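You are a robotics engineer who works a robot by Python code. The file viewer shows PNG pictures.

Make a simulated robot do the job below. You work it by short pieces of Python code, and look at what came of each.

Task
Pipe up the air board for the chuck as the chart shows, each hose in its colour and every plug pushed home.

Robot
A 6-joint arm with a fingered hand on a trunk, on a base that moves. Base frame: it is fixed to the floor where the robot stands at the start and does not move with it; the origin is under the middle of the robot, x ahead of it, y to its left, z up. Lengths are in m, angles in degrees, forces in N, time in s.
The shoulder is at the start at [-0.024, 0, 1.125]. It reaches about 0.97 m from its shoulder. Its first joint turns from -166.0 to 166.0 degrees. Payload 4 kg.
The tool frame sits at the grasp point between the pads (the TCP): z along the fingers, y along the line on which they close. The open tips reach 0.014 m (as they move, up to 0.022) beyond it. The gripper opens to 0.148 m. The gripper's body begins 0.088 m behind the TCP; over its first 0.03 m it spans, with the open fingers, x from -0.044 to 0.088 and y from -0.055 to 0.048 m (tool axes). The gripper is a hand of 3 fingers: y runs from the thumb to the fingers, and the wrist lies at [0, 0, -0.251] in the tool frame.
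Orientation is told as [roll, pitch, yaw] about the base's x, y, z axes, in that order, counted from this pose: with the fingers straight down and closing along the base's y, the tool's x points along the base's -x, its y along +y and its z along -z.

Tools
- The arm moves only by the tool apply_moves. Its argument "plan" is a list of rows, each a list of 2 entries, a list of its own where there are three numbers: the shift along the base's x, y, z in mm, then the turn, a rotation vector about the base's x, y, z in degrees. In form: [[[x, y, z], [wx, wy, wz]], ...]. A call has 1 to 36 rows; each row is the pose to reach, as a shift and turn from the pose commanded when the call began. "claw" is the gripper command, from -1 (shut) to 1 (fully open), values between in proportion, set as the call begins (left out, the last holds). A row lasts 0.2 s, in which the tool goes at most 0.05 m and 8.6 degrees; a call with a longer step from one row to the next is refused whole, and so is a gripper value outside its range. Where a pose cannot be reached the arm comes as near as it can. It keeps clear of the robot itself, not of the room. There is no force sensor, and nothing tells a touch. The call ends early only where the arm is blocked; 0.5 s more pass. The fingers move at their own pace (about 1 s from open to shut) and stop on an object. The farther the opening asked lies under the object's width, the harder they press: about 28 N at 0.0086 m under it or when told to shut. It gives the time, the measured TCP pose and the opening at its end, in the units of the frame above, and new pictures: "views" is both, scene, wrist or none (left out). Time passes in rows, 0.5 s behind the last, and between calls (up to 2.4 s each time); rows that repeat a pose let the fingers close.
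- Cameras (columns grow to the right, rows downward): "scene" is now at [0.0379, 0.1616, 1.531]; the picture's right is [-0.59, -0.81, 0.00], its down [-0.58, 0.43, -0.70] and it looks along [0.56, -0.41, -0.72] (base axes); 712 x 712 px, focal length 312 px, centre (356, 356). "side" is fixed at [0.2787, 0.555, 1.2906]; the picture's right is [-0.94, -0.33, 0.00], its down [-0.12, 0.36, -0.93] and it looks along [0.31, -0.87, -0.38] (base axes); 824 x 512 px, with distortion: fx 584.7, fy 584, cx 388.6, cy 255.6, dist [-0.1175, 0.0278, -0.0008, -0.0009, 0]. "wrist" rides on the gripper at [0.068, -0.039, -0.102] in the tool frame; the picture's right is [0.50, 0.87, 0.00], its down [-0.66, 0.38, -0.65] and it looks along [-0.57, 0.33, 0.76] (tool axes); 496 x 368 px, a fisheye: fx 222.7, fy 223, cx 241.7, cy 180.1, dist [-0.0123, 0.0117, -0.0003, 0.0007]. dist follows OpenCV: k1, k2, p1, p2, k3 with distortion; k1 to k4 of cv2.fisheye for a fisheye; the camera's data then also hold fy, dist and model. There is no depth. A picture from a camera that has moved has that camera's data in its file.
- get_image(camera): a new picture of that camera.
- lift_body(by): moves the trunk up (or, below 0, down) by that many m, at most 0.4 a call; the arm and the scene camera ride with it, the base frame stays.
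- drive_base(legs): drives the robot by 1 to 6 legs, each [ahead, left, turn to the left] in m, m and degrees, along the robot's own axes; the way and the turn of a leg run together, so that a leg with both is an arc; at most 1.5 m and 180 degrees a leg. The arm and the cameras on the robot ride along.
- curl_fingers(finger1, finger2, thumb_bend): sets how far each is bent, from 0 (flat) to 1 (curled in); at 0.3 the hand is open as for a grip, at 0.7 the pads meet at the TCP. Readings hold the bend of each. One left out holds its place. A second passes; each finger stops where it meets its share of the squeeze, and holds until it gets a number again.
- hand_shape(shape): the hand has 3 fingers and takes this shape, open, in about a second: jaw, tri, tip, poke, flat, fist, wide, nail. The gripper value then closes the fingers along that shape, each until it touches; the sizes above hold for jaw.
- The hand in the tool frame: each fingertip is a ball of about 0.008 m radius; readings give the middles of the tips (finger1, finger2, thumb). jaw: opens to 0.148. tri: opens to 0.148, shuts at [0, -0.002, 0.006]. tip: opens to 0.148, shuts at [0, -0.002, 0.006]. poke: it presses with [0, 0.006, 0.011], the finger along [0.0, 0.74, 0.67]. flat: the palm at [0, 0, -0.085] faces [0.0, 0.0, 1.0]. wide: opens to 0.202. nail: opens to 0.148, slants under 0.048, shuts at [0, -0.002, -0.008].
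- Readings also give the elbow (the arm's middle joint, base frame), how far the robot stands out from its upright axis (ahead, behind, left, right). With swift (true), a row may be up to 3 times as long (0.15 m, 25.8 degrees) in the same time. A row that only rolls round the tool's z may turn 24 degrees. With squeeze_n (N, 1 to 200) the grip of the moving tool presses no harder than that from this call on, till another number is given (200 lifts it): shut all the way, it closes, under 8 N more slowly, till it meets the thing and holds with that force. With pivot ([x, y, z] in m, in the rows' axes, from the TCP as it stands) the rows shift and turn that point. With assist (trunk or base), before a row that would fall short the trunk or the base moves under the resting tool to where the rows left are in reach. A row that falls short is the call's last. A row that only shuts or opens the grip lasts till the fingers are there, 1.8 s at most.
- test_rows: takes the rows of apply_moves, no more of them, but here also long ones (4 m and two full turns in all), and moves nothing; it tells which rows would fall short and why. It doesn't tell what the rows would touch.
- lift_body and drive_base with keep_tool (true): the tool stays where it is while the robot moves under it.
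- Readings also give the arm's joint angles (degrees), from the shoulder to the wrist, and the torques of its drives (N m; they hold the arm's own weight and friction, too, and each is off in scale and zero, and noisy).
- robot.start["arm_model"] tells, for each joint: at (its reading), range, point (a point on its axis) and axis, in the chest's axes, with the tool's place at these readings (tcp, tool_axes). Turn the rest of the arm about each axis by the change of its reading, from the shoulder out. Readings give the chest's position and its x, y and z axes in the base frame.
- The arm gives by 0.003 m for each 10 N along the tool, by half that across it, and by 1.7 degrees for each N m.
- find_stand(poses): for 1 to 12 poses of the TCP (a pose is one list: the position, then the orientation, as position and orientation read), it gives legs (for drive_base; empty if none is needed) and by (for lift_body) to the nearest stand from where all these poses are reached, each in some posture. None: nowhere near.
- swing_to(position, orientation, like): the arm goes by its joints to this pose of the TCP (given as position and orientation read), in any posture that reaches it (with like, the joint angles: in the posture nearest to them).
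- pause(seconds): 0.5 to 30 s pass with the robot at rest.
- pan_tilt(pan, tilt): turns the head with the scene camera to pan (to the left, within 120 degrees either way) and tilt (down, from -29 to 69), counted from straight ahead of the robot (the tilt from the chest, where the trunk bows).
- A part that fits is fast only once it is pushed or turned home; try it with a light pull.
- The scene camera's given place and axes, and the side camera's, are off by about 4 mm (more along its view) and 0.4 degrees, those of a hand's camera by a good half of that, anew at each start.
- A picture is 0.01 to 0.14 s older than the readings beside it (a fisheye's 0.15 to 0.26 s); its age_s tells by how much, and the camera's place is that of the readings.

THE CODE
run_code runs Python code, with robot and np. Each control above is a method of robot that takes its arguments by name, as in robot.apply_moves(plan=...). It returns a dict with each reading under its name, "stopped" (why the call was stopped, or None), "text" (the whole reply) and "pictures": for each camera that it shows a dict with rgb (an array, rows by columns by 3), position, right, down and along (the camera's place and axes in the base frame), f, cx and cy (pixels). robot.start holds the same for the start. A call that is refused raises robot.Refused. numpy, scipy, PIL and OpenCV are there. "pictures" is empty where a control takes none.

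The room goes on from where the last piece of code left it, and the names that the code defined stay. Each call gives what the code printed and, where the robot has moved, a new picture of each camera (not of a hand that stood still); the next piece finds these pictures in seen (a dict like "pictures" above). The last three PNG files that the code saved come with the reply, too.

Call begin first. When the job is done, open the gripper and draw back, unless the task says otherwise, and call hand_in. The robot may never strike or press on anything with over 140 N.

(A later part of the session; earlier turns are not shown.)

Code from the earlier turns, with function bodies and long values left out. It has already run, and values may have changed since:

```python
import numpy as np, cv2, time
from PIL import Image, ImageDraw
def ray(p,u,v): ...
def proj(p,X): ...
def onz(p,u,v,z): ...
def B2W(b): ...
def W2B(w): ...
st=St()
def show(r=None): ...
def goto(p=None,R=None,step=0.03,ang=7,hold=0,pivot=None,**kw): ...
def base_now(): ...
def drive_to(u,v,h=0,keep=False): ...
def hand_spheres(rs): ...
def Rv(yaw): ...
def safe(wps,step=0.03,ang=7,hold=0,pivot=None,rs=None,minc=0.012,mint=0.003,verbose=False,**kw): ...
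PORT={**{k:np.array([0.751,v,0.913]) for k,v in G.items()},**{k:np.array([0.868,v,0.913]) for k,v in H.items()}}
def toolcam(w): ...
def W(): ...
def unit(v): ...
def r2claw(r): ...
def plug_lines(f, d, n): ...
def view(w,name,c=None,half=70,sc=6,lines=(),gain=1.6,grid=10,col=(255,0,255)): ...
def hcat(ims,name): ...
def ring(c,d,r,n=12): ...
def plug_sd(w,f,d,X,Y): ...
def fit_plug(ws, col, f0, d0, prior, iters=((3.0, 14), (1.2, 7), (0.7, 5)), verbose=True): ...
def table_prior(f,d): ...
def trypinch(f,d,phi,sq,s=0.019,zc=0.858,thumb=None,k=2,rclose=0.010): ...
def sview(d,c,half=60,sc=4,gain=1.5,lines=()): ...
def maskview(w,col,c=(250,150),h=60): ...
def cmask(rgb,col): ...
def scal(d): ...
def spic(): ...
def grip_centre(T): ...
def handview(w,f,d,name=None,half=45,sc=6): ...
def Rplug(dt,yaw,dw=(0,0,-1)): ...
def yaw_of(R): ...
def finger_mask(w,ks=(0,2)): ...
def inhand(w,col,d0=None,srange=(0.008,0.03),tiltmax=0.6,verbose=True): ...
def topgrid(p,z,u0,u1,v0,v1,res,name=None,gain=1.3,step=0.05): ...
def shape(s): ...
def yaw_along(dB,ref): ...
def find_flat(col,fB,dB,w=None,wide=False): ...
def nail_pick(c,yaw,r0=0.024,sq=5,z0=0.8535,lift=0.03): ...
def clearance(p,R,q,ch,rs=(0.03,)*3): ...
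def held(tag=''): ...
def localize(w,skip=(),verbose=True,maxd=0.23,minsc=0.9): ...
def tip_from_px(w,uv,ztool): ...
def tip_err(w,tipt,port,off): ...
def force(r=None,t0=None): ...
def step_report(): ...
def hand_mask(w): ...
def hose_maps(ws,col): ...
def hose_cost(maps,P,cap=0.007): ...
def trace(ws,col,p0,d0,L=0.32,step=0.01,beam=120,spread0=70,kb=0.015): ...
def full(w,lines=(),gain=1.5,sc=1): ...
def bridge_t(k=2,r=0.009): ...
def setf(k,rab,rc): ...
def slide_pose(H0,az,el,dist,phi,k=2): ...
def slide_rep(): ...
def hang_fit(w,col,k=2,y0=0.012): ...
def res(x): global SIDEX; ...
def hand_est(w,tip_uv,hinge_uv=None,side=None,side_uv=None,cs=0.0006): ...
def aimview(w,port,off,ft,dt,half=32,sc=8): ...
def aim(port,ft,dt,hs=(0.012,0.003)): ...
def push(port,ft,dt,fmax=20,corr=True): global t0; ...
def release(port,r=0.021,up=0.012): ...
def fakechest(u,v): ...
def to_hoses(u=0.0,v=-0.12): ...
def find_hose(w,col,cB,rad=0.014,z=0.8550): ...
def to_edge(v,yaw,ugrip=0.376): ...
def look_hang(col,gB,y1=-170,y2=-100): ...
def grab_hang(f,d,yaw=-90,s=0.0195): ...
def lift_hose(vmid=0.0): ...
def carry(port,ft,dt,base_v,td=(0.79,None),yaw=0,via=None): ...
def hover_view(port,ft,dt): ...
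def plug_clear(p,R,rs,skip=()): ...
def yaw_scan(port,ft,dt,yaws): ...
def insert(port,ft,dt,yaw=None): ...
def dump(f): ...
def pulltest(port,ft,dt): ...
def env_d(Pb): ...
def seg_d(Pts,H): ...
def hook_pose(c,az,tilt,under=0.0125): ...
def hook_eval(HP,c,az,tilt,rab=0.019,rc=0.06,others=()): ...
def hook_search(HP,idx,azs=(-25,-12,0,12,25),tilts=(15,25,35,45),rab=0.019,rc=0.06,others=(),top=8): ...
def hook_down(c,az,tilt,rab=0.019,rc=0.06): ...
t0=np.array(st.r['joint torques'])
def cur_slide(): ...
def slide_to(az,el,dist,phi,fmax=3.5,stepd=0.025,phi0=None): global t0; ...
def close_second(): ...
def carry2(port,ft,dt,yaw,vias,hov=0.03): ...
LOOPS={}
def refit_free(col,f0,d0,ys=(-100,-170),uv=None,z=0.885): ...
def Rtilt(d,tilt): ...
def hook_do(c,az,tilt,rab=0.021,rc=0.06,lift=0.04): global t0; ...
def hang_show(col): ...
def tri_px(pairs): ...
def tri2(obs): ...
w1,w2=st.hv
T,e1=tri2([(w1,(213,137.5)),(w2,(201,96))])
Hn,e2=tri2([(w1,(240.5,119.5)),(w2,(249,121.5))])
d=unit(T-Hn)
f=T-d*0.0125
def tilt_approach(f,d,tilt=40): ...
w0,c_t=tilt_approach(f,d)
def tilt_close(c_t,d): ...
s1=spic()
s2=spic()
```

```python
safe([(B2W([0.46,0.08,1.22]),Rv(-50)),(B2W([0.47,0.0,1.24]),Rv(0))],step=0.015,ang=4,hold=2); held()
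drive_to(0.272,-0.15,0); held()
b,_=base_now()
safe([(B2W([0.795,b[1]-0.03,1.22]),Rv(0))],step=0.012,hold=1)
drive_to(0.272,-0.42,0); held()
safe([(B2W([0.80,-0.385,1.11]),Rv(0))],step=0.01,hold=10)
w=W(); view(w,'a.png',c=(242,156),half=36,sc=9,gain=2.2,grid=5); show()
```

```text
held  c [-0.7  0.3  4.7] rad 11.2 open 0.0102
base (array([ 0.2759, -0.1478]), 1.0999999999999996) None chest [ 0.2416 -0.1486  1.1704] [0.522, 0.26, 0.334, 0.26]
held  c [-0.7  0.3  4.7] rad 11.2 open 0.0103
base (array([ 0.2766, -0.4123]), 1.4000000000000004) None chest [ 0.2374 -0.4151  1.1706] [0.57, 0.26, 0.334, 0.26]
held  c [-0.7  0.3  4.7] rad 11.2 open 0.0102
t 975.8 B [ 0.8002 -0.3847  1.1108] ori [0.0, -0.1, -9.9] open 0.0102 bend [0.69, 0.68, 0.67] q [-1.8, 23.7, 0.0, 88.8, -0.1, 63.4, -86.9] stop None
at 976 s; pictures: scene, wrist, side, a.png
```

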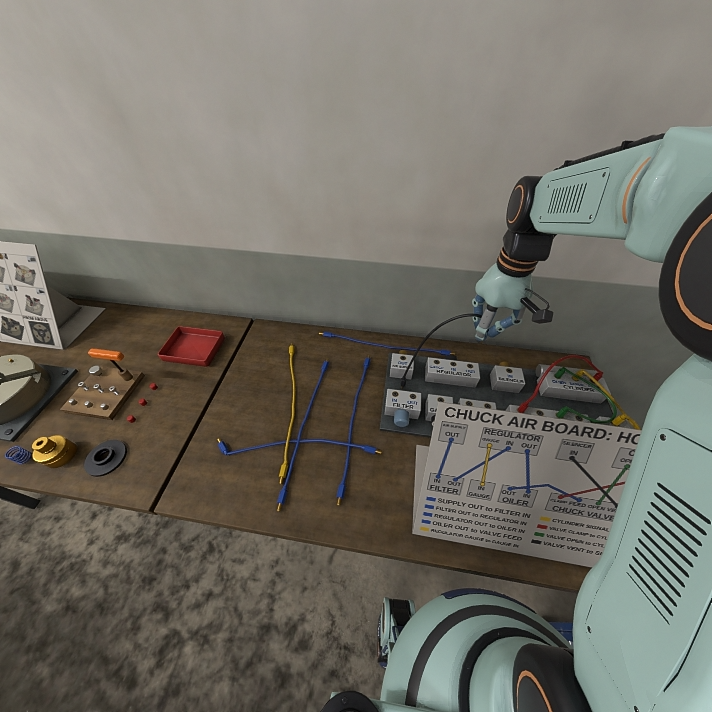

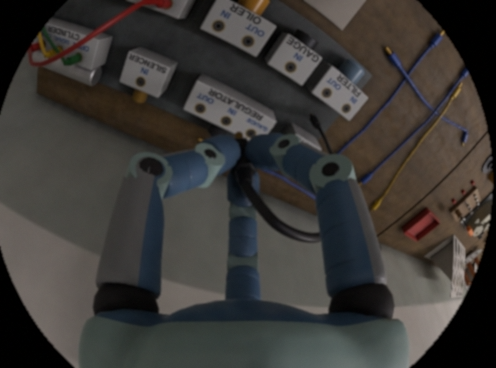

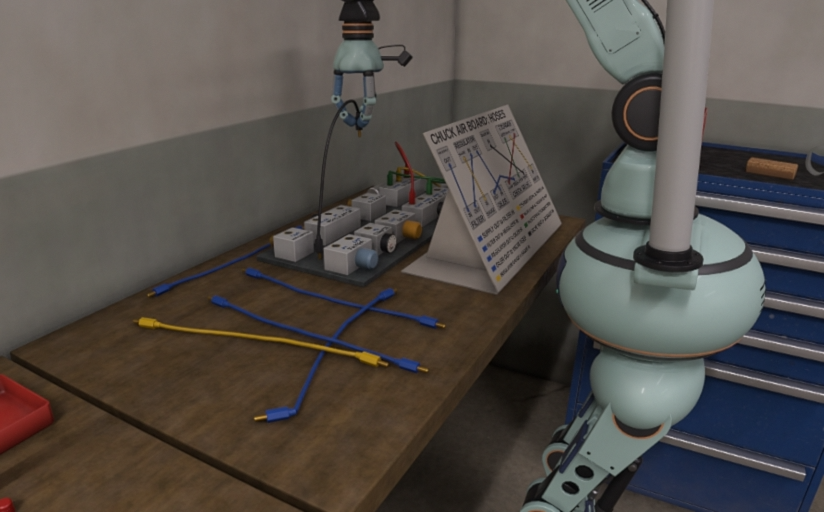

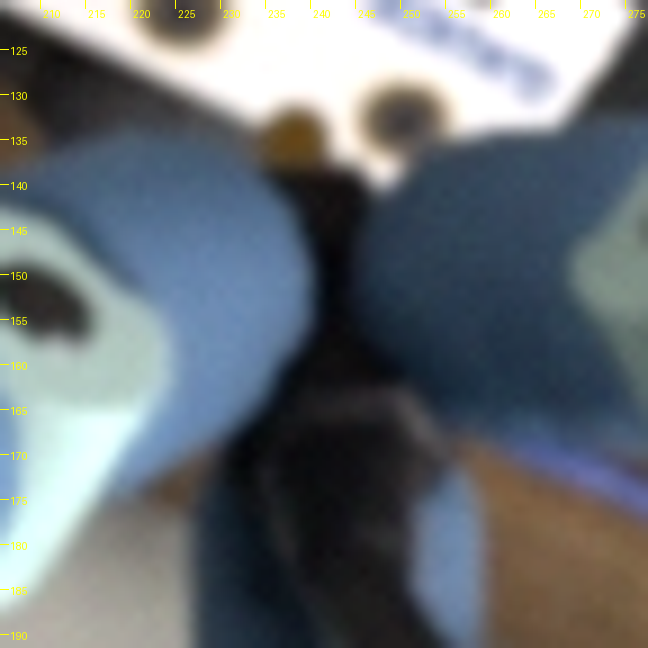

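```python
ft,dt=hand_est(w,(238.3,134.5),(245,183))
R=Rplug(dt,-30); tipt=ft+dt*0.014; P=PORT['sil']
def loop_clear(p,R,rs):
    H=hand_spheres(rs); Pw=p+H[:,:3]@R.T
    return {k:round(float((seg_d(Pw,v)-H[:,3]-0.003).min()*1000)) for k,v in LOOPS.items()}
for y in (0,-15,-30,-45):
    R_=Rplug(dt,y); print(y,loop_clear(B2W(P-[0,0,0.014])-R_@tipt,R_,[0.012]*3))
safe([(B2W([0.805,-0.42,1.06]),Rv(-5)),(B2W([0.835,-0.47,1.01]),Rv(-20)),(B2W(P+[0,0,0.03])-R@tipt,R)],step=0.012,hold=2); held()
w=hover_view('sil',ft,dt)
```

```text
tip [-0.6 -2.7 36.4] d [-0.    -0.096  0.995] tilt 5.5 s 17.9 res 0.4
0 {'green': 67, 'yellow1': 110, 'red': -4}
-15 {'green': 70, 'yellow1': 113, 'red': -5}
-30 {'green': 76, 'yellow1': 119, 'red': 4}
-45 {'green': 85, 'yellow1': 127, 'red': 16}
held  c [-0.7  0.3  4.7] rad 11.2 open 0.0102
loc ['reg_out', 'sil'] [[1.7, 2.0], [1.0, 1.0]] -> [1.21 1.28]
at 980 s; pictures: scene, wrist, side, a.png
```

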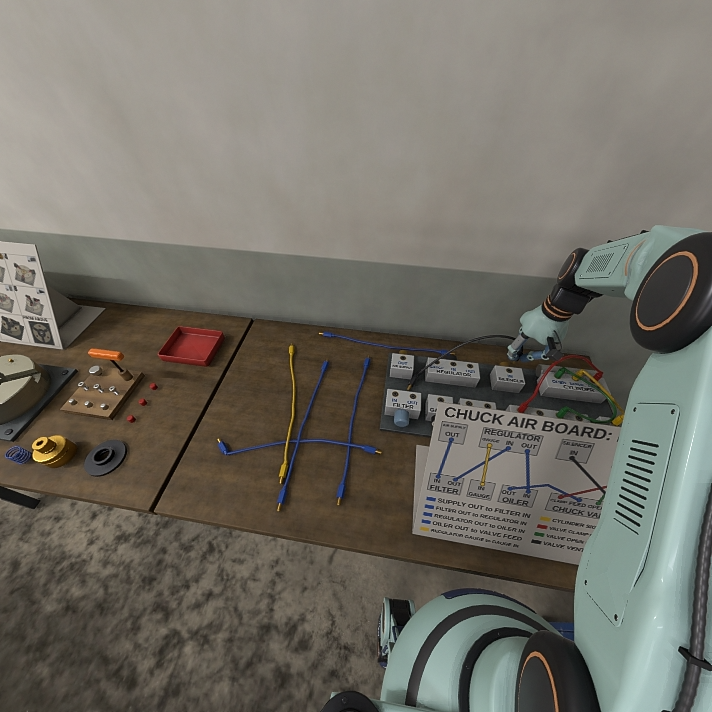

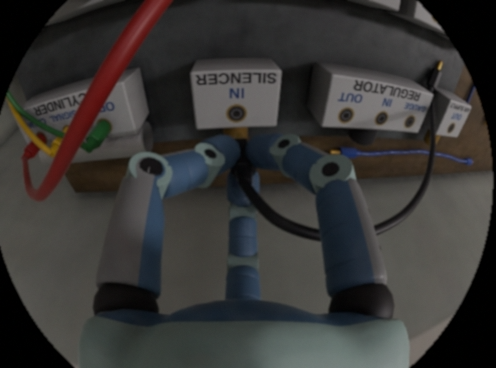

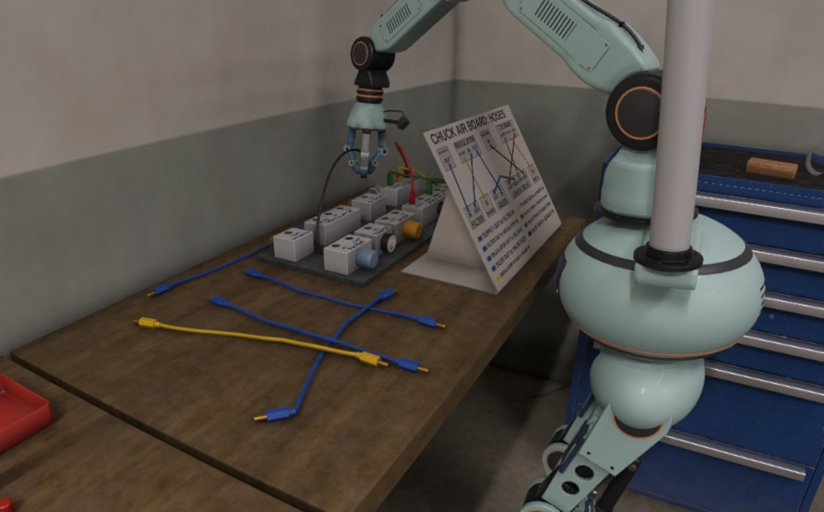

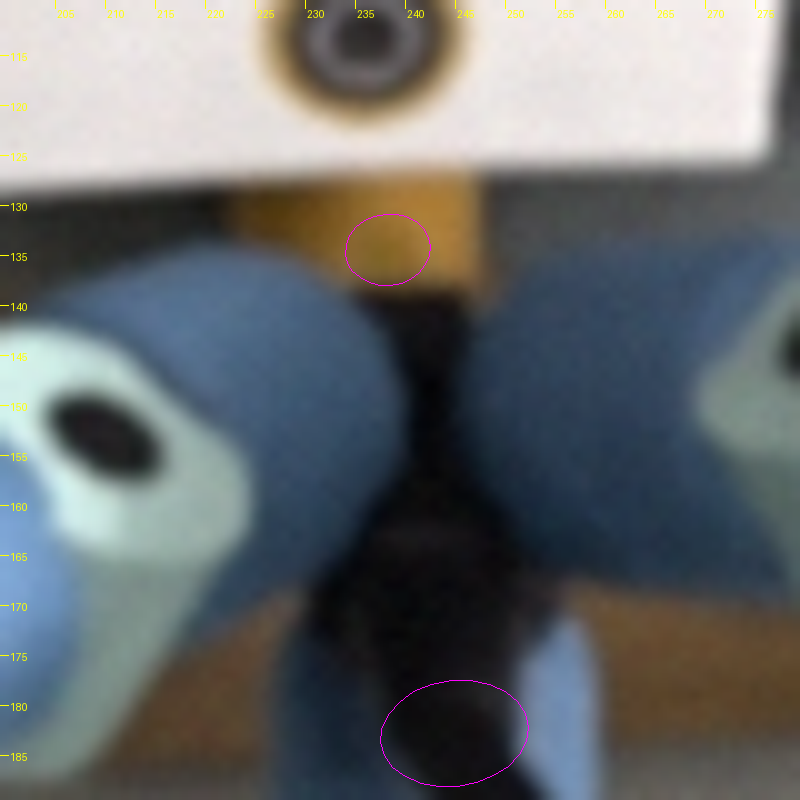

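```python
print(insert('sil',ft,dt,-35)); show()
```

```text
held  c [-0.7  0.3  4.7] rad 11.2 open 0.0102
loc ['reg_out', 'sil'] [[0.3, -0.2], [-0.2, -0.2]] -> [-0.08 -0.17]
err [ 1.1 -0.  30.8]
loc ['reg_in', 'reg_out', 'sil'] [[0.7, 0.7], [0.2, 0.2], [-0.4, -0.2]] -> [-0.13  0.01]
err [-0.   0.5 12.6]
loc ['reg_in', 'reg_out'] [[-0.0, -0.1], [-0.5, -0.3]] -> [-0.36 -0.27]
err [-0.6  0.5  2.5]
push depth:F 0.7:0(-0,-0) 2.0:1(-2,1) 2.4:2(-1,1) 3.9:4(-1,1) 6.6:4(-1,1) 8.9:5(-1,1) 10.0:9(-1,1) 10.3:11(-1,1) 11.1:13(-1,1) 15.0:11(-1,1) 14.4:12(-1,3) 14.7:18(-2,1) 14.9:19(-1,-0) 15.7:24(-2,1)
held  c [-0.8  0.4  4.9] rad 11.0 open 0.0114
pull depth:F 14.1:0 13.9:-4 13.7:-6 14.1:-8 14.9:7 14.7:1 HOLDS
True
t 998.4 B [ 0.8706 -0.5158  0.9414] ori [5.7, -0.2, -44.9] open 0.027 bend [0.63, 0.63, 0.63] q [13.2, 46.0, 0.0, 79.6, 8.2, 48.4, -72.3] stop None
at 998 s; pictures: scene, wrist, side, a.png
```

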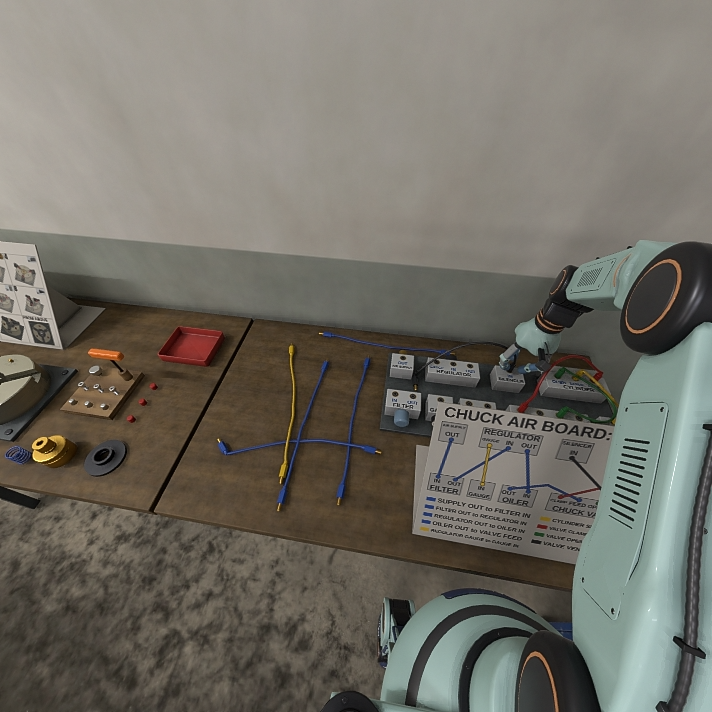

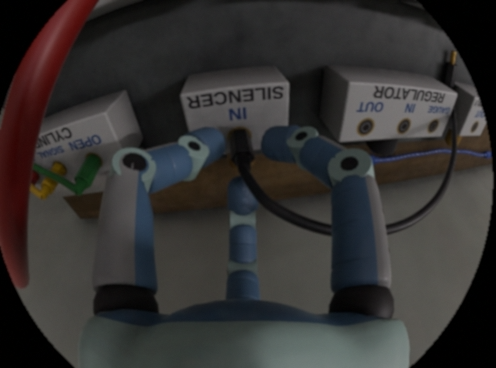

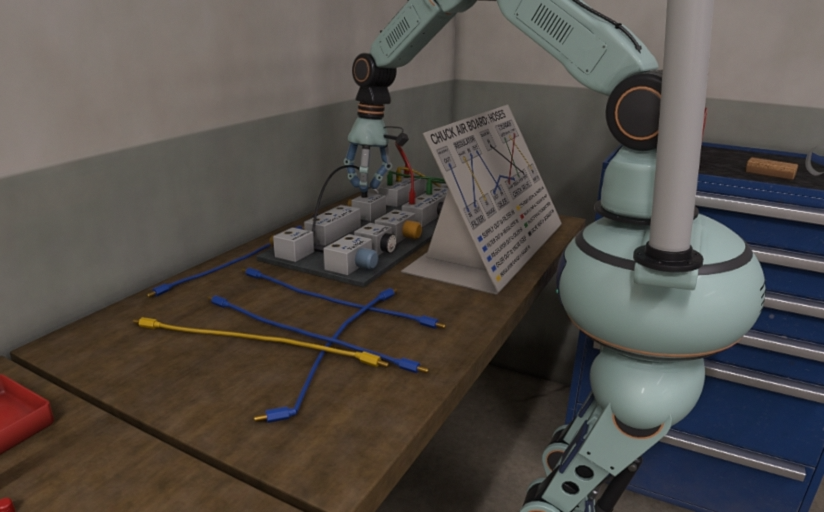

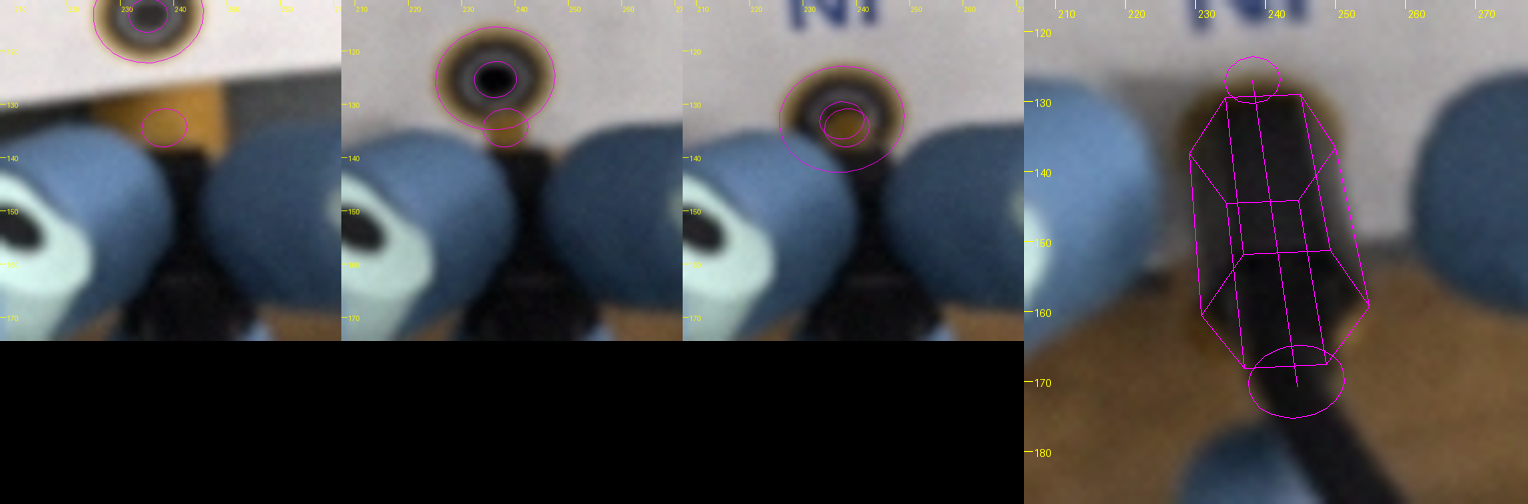

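```python
goto(claw=r2claw(0.03),hold=2)
goto(st.cp+[0,0,0.10],step=0.012,hold=1)
goto(claw=0.6,hold=2)
safe([(B2W([0.90,-0.40,1.05]),Rv(-60))],step=0.03,ang=8,hold=2)
wa=W()
safe([(B2W([0.86,-0.40,1.05]),Rv(-180))],step=0.03,ang=8,hold=2)
wb=W()
try:
    HP,cs,nv=trace([wa,wb],'black',B2W(PORT['sil']+[0,0,0.036]),B2W(unit(np.array([0.15,0.25,1]))),L=0.29,spread0=25,kb=0.03)
    for p_,c_,n_ in list(zip(HP,cs,nv))[::2]: print(np.round(W2B(p_),4),np.round(c_,2),n_)
except Exception as e: print(e)
hcat([full(wa,[HP],sc=2,gain=2),full(wb,[HP],sc=2,gain=2)],'a.png')
```

```text
[ 0.8732 -0.5153  0.9423] 4.26 1.0
[ 0.8726 -0.5093  0.9614] 0.0 2.0
[ 0.8711 -0.5008  0.9794] 0.0 2.0
[ 0.869  -0.4906  0.9965] 0.0 2.0
[ 0.867  -0.4788  1.0125] 0.0 2.0
[ 0.8655 -0.466   1.0278] 0.0 2.0
[ 0.8626 -0.4514  1.041 ] 1.06 2.0
[ 0.8621 -0.4326  1.0472] 1.64 2.0
[ 0.863  -0.4128  1.047 ] 5.2 2.0
[ 0.8627 -0.3932  1.0432] 0.12 2.0
[ 0.8638 -0.3737  1.0391] 5.85 2.0
[ 0.8647 -0.3548  1.0326] 0.35 2.0
[ 0.8621 -0.3361  1.0261] 5.01 1.0
[ 0.8579 -0.3189  1.0171] 2.0 2.0
[ 0.8501 -0.3068  1.0032] 0.31 2.0
at 1009 s; pictures: scene, wrist, side, a.png
```

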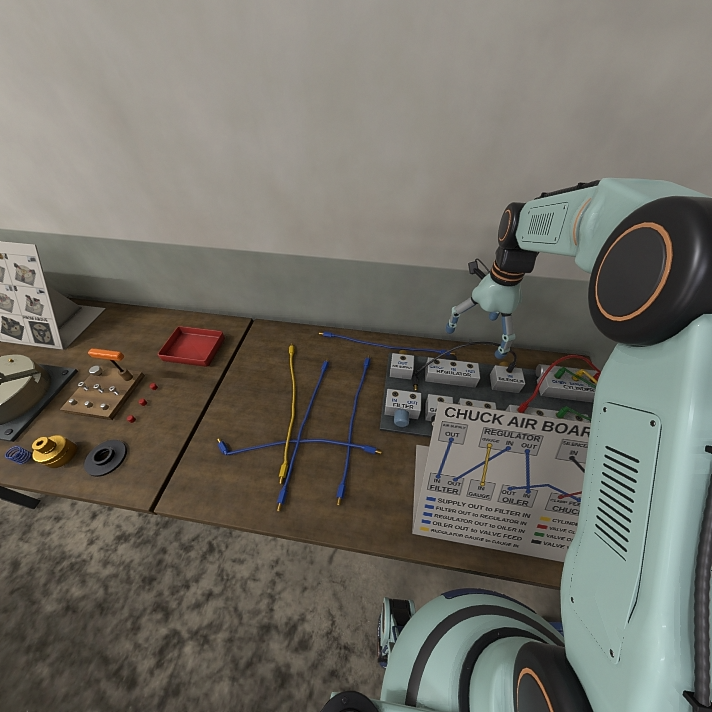

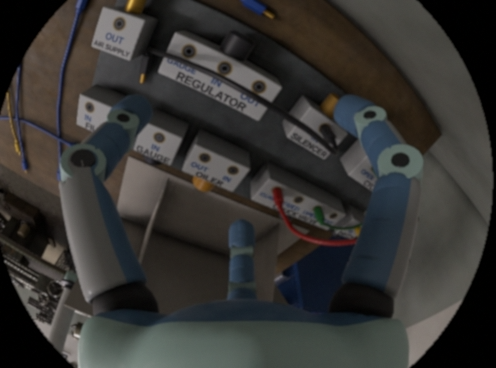

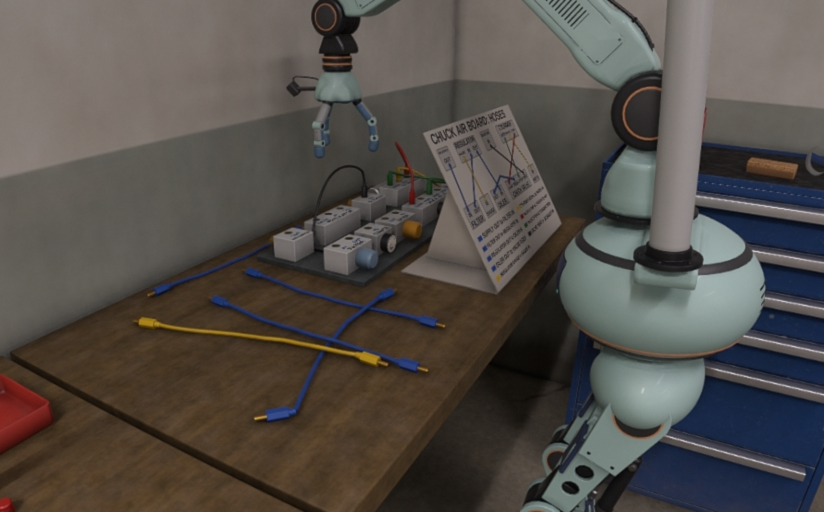

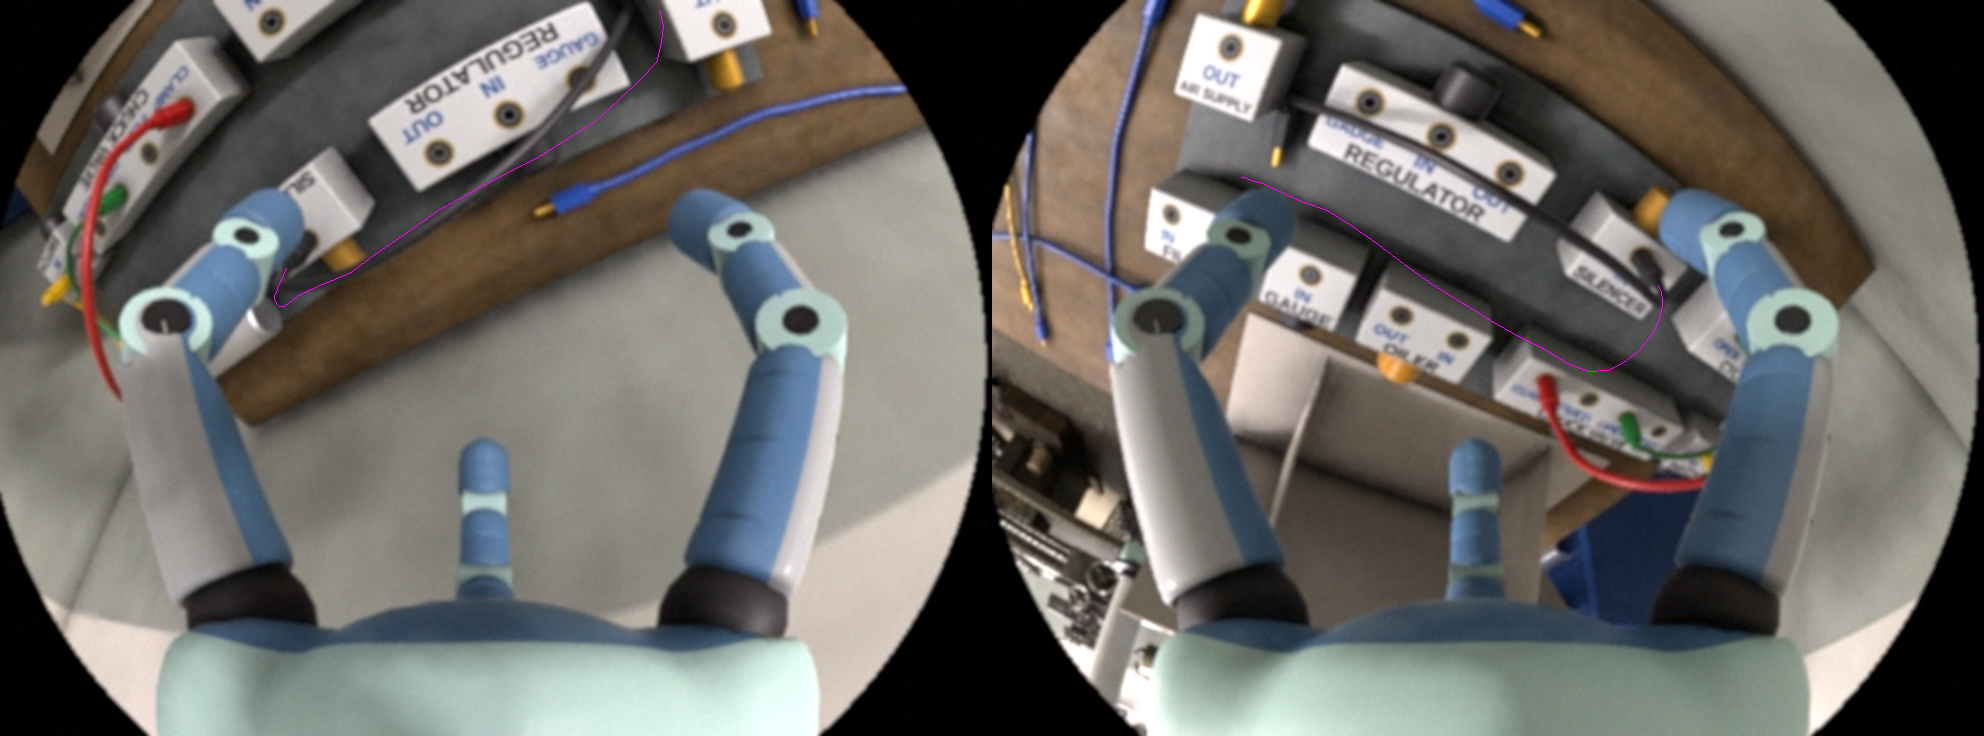

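```python
def man_trace(wa,pa,wb,pb,zr=(0.86,1.06)):
    pb=np.array(pb,float); out=[]
    PB=np.c_[pb,np.zeros(len(pb))]
    for uv in pa:
        zs=np.arange(zr[0],zr[1],0.0005); X=np.array([onz(wa,uv[0],uv[1],z) for z in zs]); q=proj(wb,X)
        dd=seg_d(np.c_[q,np.zeros(len(q))],PB); i=dd.argmin(); out.append(X[i]); print(W2B(X[i]).round(4),round(dd[i],2))
    return np.array(out)
pa=np.array([(420,230),(470,195),(510,161),(545,128),(578,86),(600,55),(622,18)])/2
pb=(np.array([(1298,101),(1350,114),(1400,135),(1450,160),(1500,188),(1550,220),(1600,255),(1640,285)])-[992,0])/2
HP=man_trace(wa,pa,wb,pb)
sp_=spic()
hcat([view(wa,None,c=(260,70),half=75,sc=4,gain=2.2,lines=[HP]),view(wb,None,c=(230,85),half=75,sc=4,gain=2.2,lines=[HP]),sview(sp_,HP[2],50,6,lines=[HP])],'a.png')
```

```text
[ 0.8827 -0.4205  0.9875] 0.09
[ 0.882  -0.3969  0.981 ] 0.11
[ 0.88  -0.377  0.971] 0.07
[ 0.877  -0.3575  0.959 ] 0.13
[ 0.8705 -0.3335  0.9365] 0.09
[ 0.8636 -0.3132  0.9175] 0.06
[ 0.8525 -0.2854  0.888 ] 0.04
at 1009 s; pictures: a.png
```

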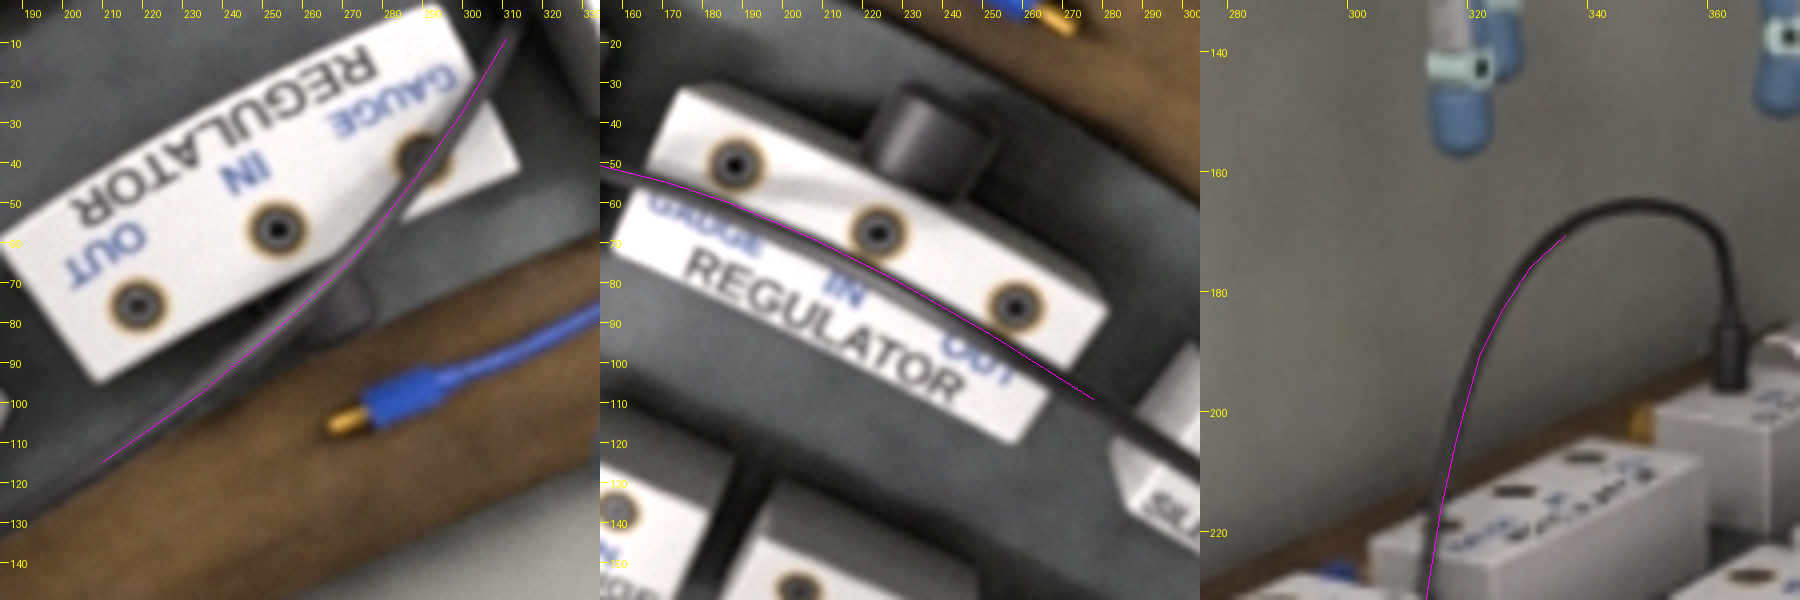

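```python
H0=B2W(PORT['sil']+[0,0,0.035])
hook_do(HP[1],94,25,rab=0.024,lift=0.04)
print(cur_slide())
```

```text
[ 0.4723  0.104  -0.3088]
[ 0.3227 -1.0263 -1.1187] [[7.5, 3.5, 4.8], [-5.7, 4.0, 5.2], [-0.3, -63.0, 6.3]]
(np.float64(85.75642874311), np.float64(29.501718991918388), np.float64(0.13688974308524524))
at 1020 s; pictures: scene, wrist, side, a.png
```

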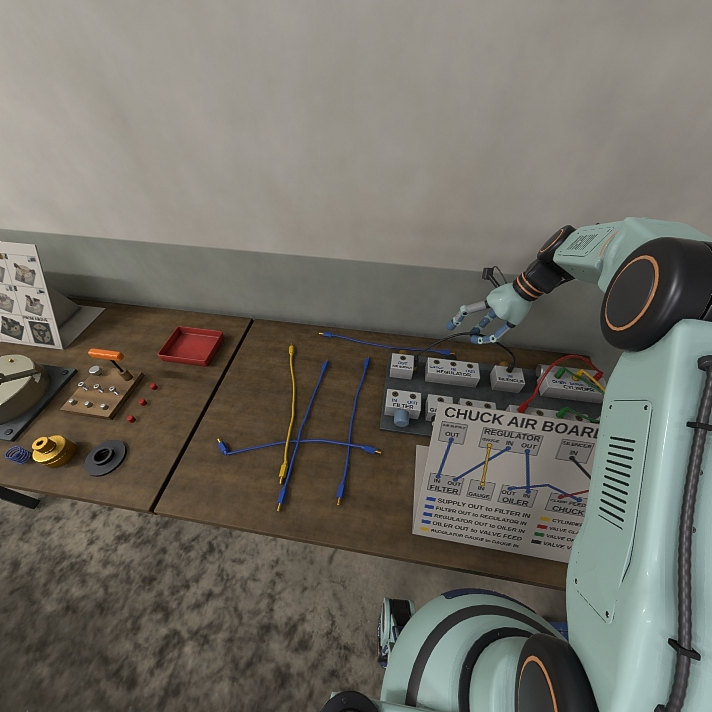

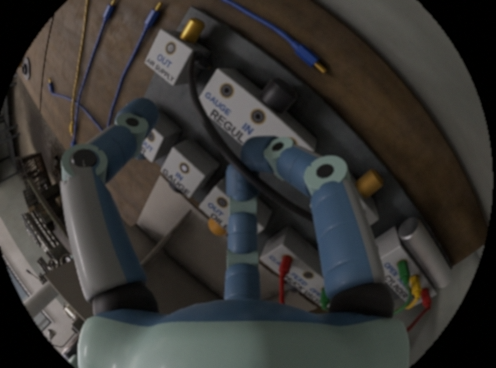

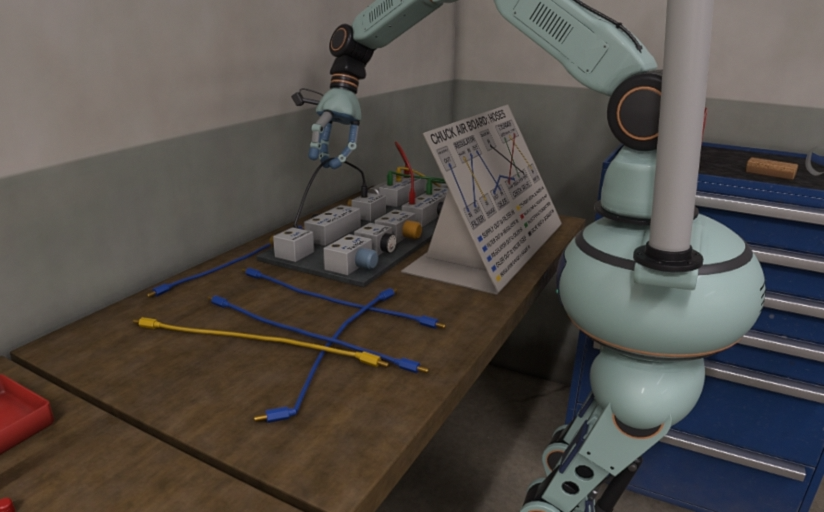

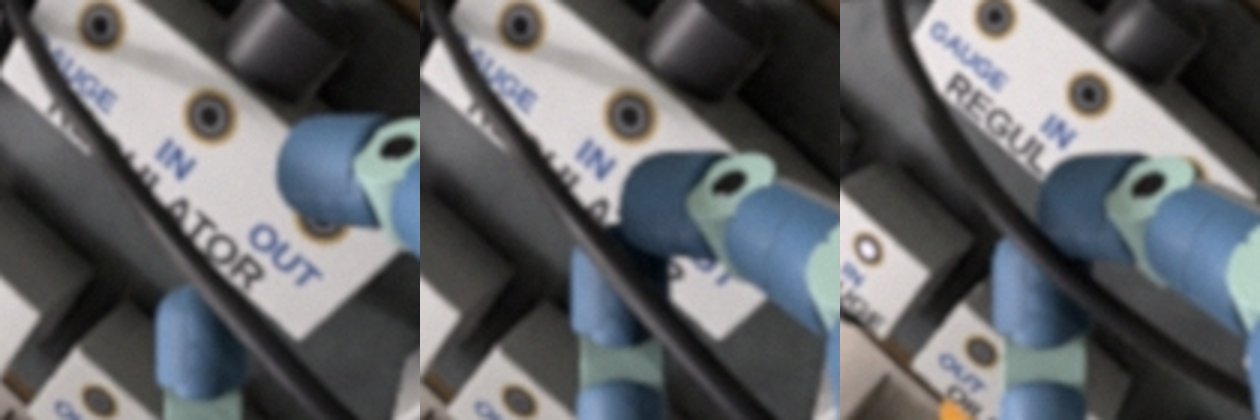

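```python
setf(2,None,0.03)
ok=slide_to(96,28,0.24,35)
w1=W()
if ok:
    setf(2,None,0.04)
    ok=slide_to(96,29,0.28,15)
w2=W()
hcat([view(w_,None,c=(230,135),half=90,sc=4,gain=2,grid=0) for w_ in (w1,w2)],'a.png')
```

```text
d 0.158 dF [-0.  -1.9 -1.5] lag [-1.2  0.6  0.3] [[7.6, 5.3, 5.6], [-5.8, 5.0, 5.0], [0.3, -30.5, 6.3]]
d 0.179 dF [0.3 0.2 0.2] lag [0.2 1.3 0.5] [[7.6, 5.3, 5.6], [-5.8, 5.0, 5.0], [0.3, -30.5, 6.3]]
d 0.200 dF [0.1 0.4 1. ] lag [0.4 1.9 1.1] [[7.6, 5.3, 5.6], [-5.8, 5.0, 5.0], [0.3, -30.5, 6.3]]
d 0.219 dF [ 0.1  0.1 -0.2] lag [2.1 0.4 0.9] [[7.6, 5.3, 5.6], [-5.8, 5.0, 5.0], [0.3, -30.5, 6.3]]
d 0.242 dF [ 0.3 -0.2  0.7] lag [1.6 1.5 1.9] [[7.6, 5.3, 5.6], [-5.8, 5.0, 5.0], [0.3, -30.5, 6.3]]
d 0.260 dF [-0.6 -0.1 -0.3] lag [-0.3  1.2 -0.2] [[7.0, 3.8, 5.1], [-7.0, 3.5, 5.3], [0.1, -41.3, 6.8]]
d 0.280 dF [-0.5 -1.  -0.2] lag [-1.8 -0.1  0.5] [[6.6, 5.8, 5.8], [-6.9, 6.3, 5.7], [0.1, -41.3, 6.8]]
at 1030 s; pictures: scene, wrist, side, a.png
```

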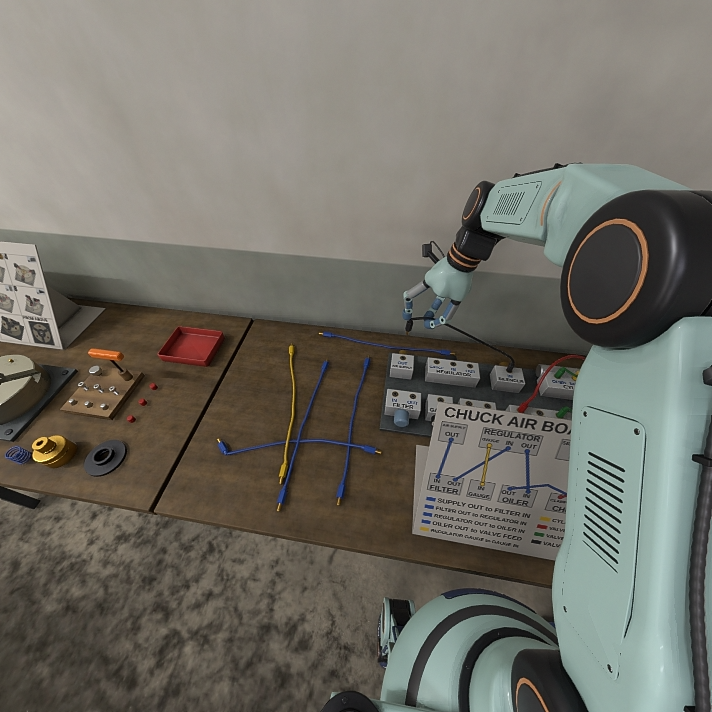

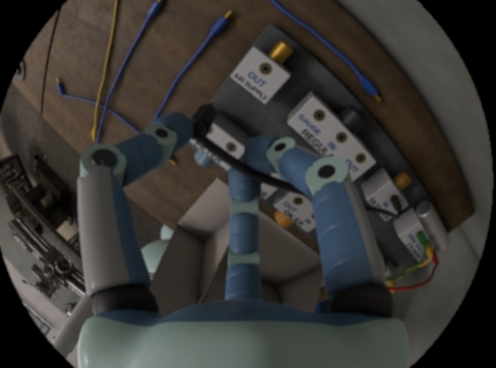

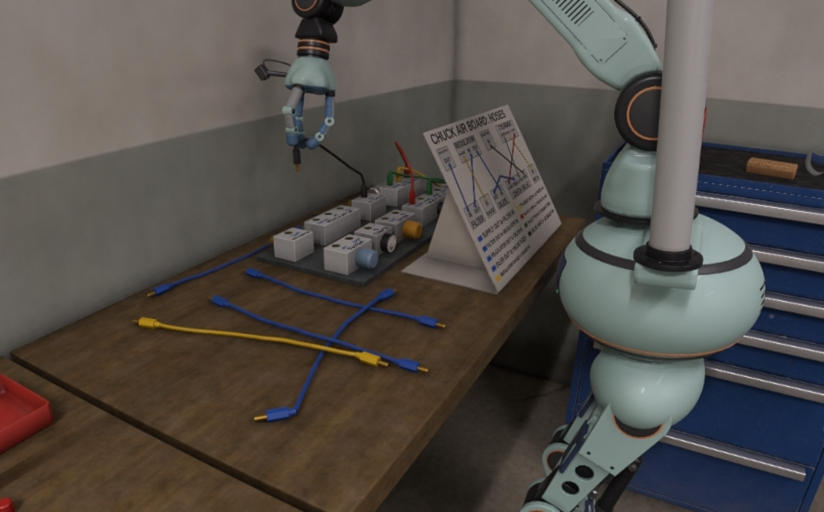

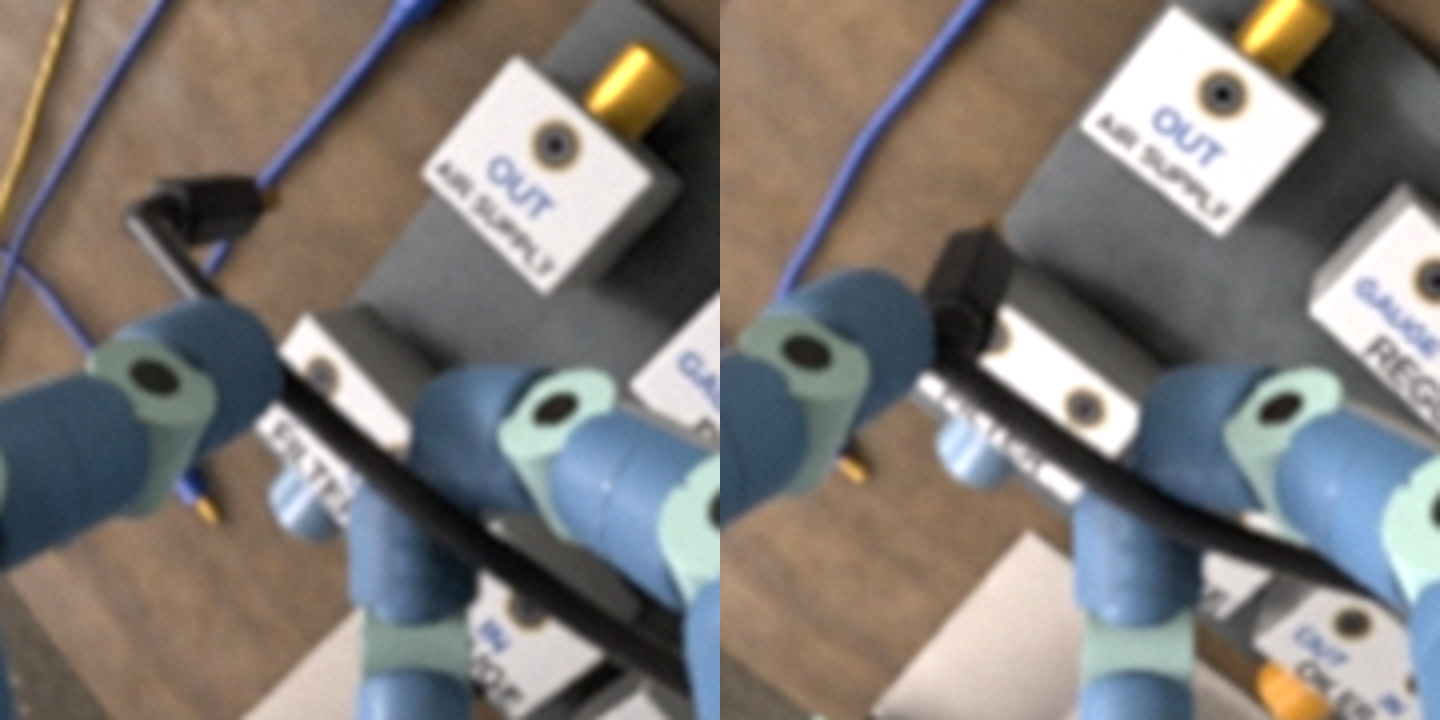

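```python
ok=slide_to(96,30,0.294,15)
ok=ok and slide_to(96,31,0.302,0); goto(hold=2)
def hang_look():
    w=W(); view(toolcam(w),'a.png',c=(235,150),half=60,sc=6,gain=2,grid=10); return w
hang_look();
```

```text
d 0.293 dF [-0.   2.4  1.8] lag [-1.2 -1.4  0.3] [[7.4, 3.5, 4.2], [-5.7, 3.8, 5.3], [0.1, -41.3, 6.8]]
d 0.298 dF [-0.1  0.4 -0.9] lag [-0.7  0.2  0.7] [[7.4, 3.5, 4.2], [-5.7, 3.8, 5.3], [0.1, -41.3, 6.8]]
d 0.304 dF [-0.8  0.1  1.3] lag [ 1.4  2.6 -0.1] [[7.4, 3.5, 4.2], [-5.7, 3.8, 5.3], [0.1, -41.3, 6.8]]
at 1035 s; pictures: scene, wrist, side, a.png
```

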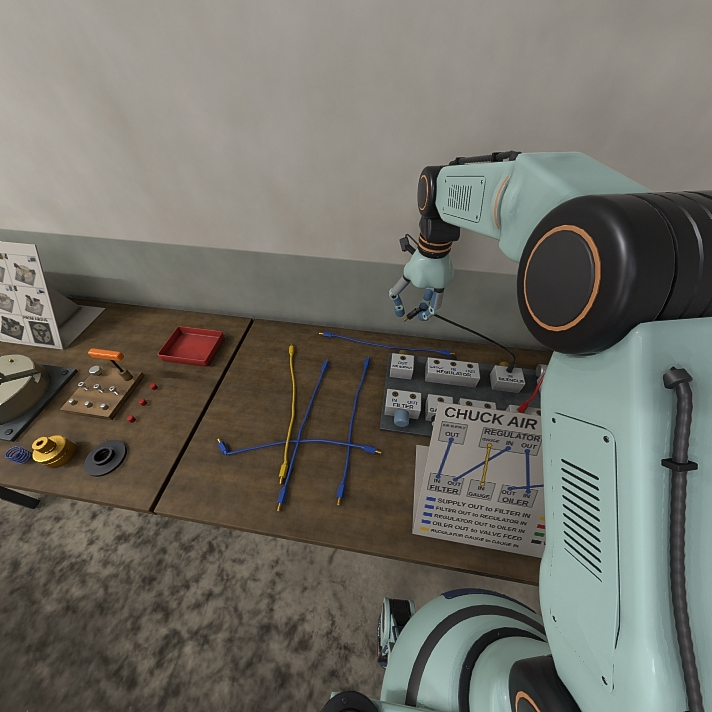

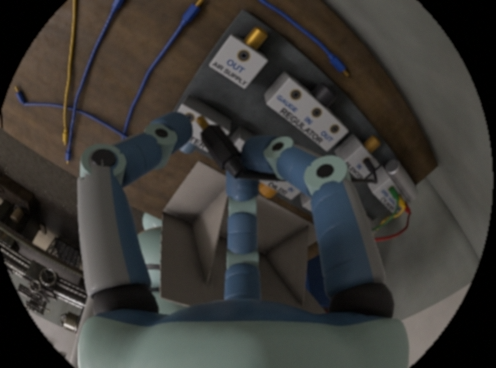

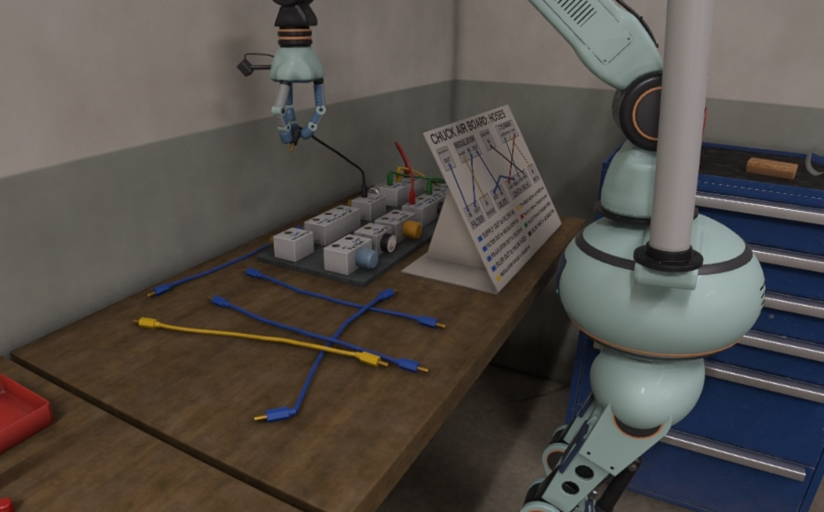

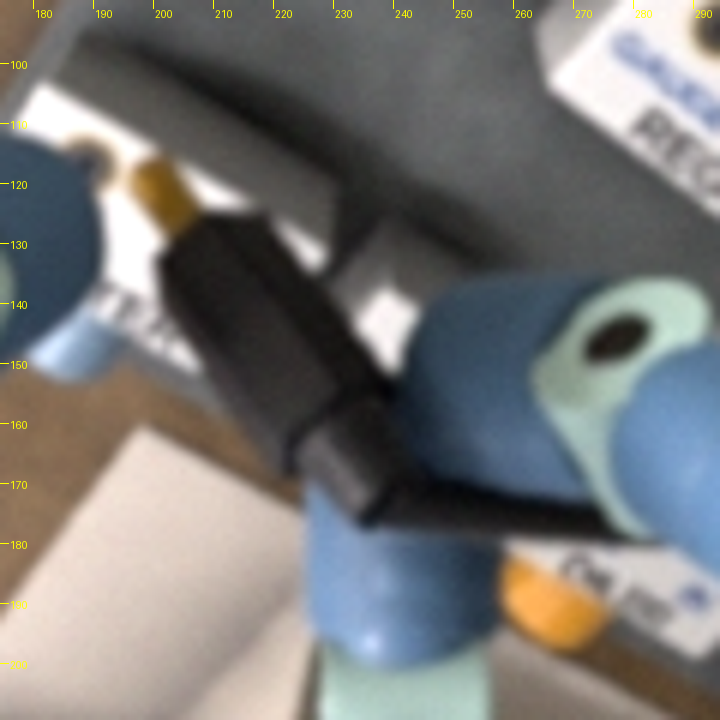

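```python
ok=slide_to(96,31,0.294,0); goto(hold=2)
hang_look();
```

```text
code93:7: RuntimeWarning: invalid value encountered in arccos
  if phi0 is None: phi0=np.degrees(np.arccos(-st.cR[2,2]))
numpy/linalg/_linalg.py:2431: RuntimeWarning: invalid value encountered in det
  r = _umath_linalg.det(a, signature=signature)
Traceback (most recent call last):
  File "code138", line 1, in <module>
    ok=slide_to(96,31,0.294,0); goto(hold=2)
  File "code93", line 13, in slide_to
    safe([(p,R)],step=0.01,ang=5)
    ~~~~^^^^^^^^^^^^^^^^^^^^^^^^^
numpy.linalg.LinAlgError: SVD did not converge
at 1035 s; pictures: none, as the robot has not moved
```

```python
def slide_to(az,el,dist,phi,fmax=3.5,stepd=0.025):
    global t0
    az0,el0,d0=cur_slide(); az0=az+((az0-az+180)%360-180)
    phi0=np.degrees(np.arccos(np.clip(-st.cR[2,2],-1,1)))
    n=max(1,int(np.ceil(max(abs(dist-d0)/stepd,abs(phi-phi0)/12,abs(el-el0)*np.pi/180*dist/0.04))))
    for j in range(1,n+1):
        s=j/n
        p,R=slide_pose(H0,az0+(az-az0)*s,el0+(el-el0)*s,d0+(dist-d0)*s,phi0+(phi-phi0)*s)
        t0=np.array(st.r['joint torques'])
        safe([(p,R)],step=0.01,ang=5)
        c=st.p+st.R@bridge_t(); F=force(t0=t0); print('d %.3f dF'%np.linalg.norm(c-H0),F.round(1),end=' | ')
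        if np.linalg.norm(F)>fmax: print('FORCE'); return False
    print(); return True
ok=slide_to(96,31,0.294,0); goto(hold=2)
hang_look();
```

```text
d 0.295 dF [0.2 0.8 0.3] |
at 1037 s; pictures: scene, wrist, side, a.png
```

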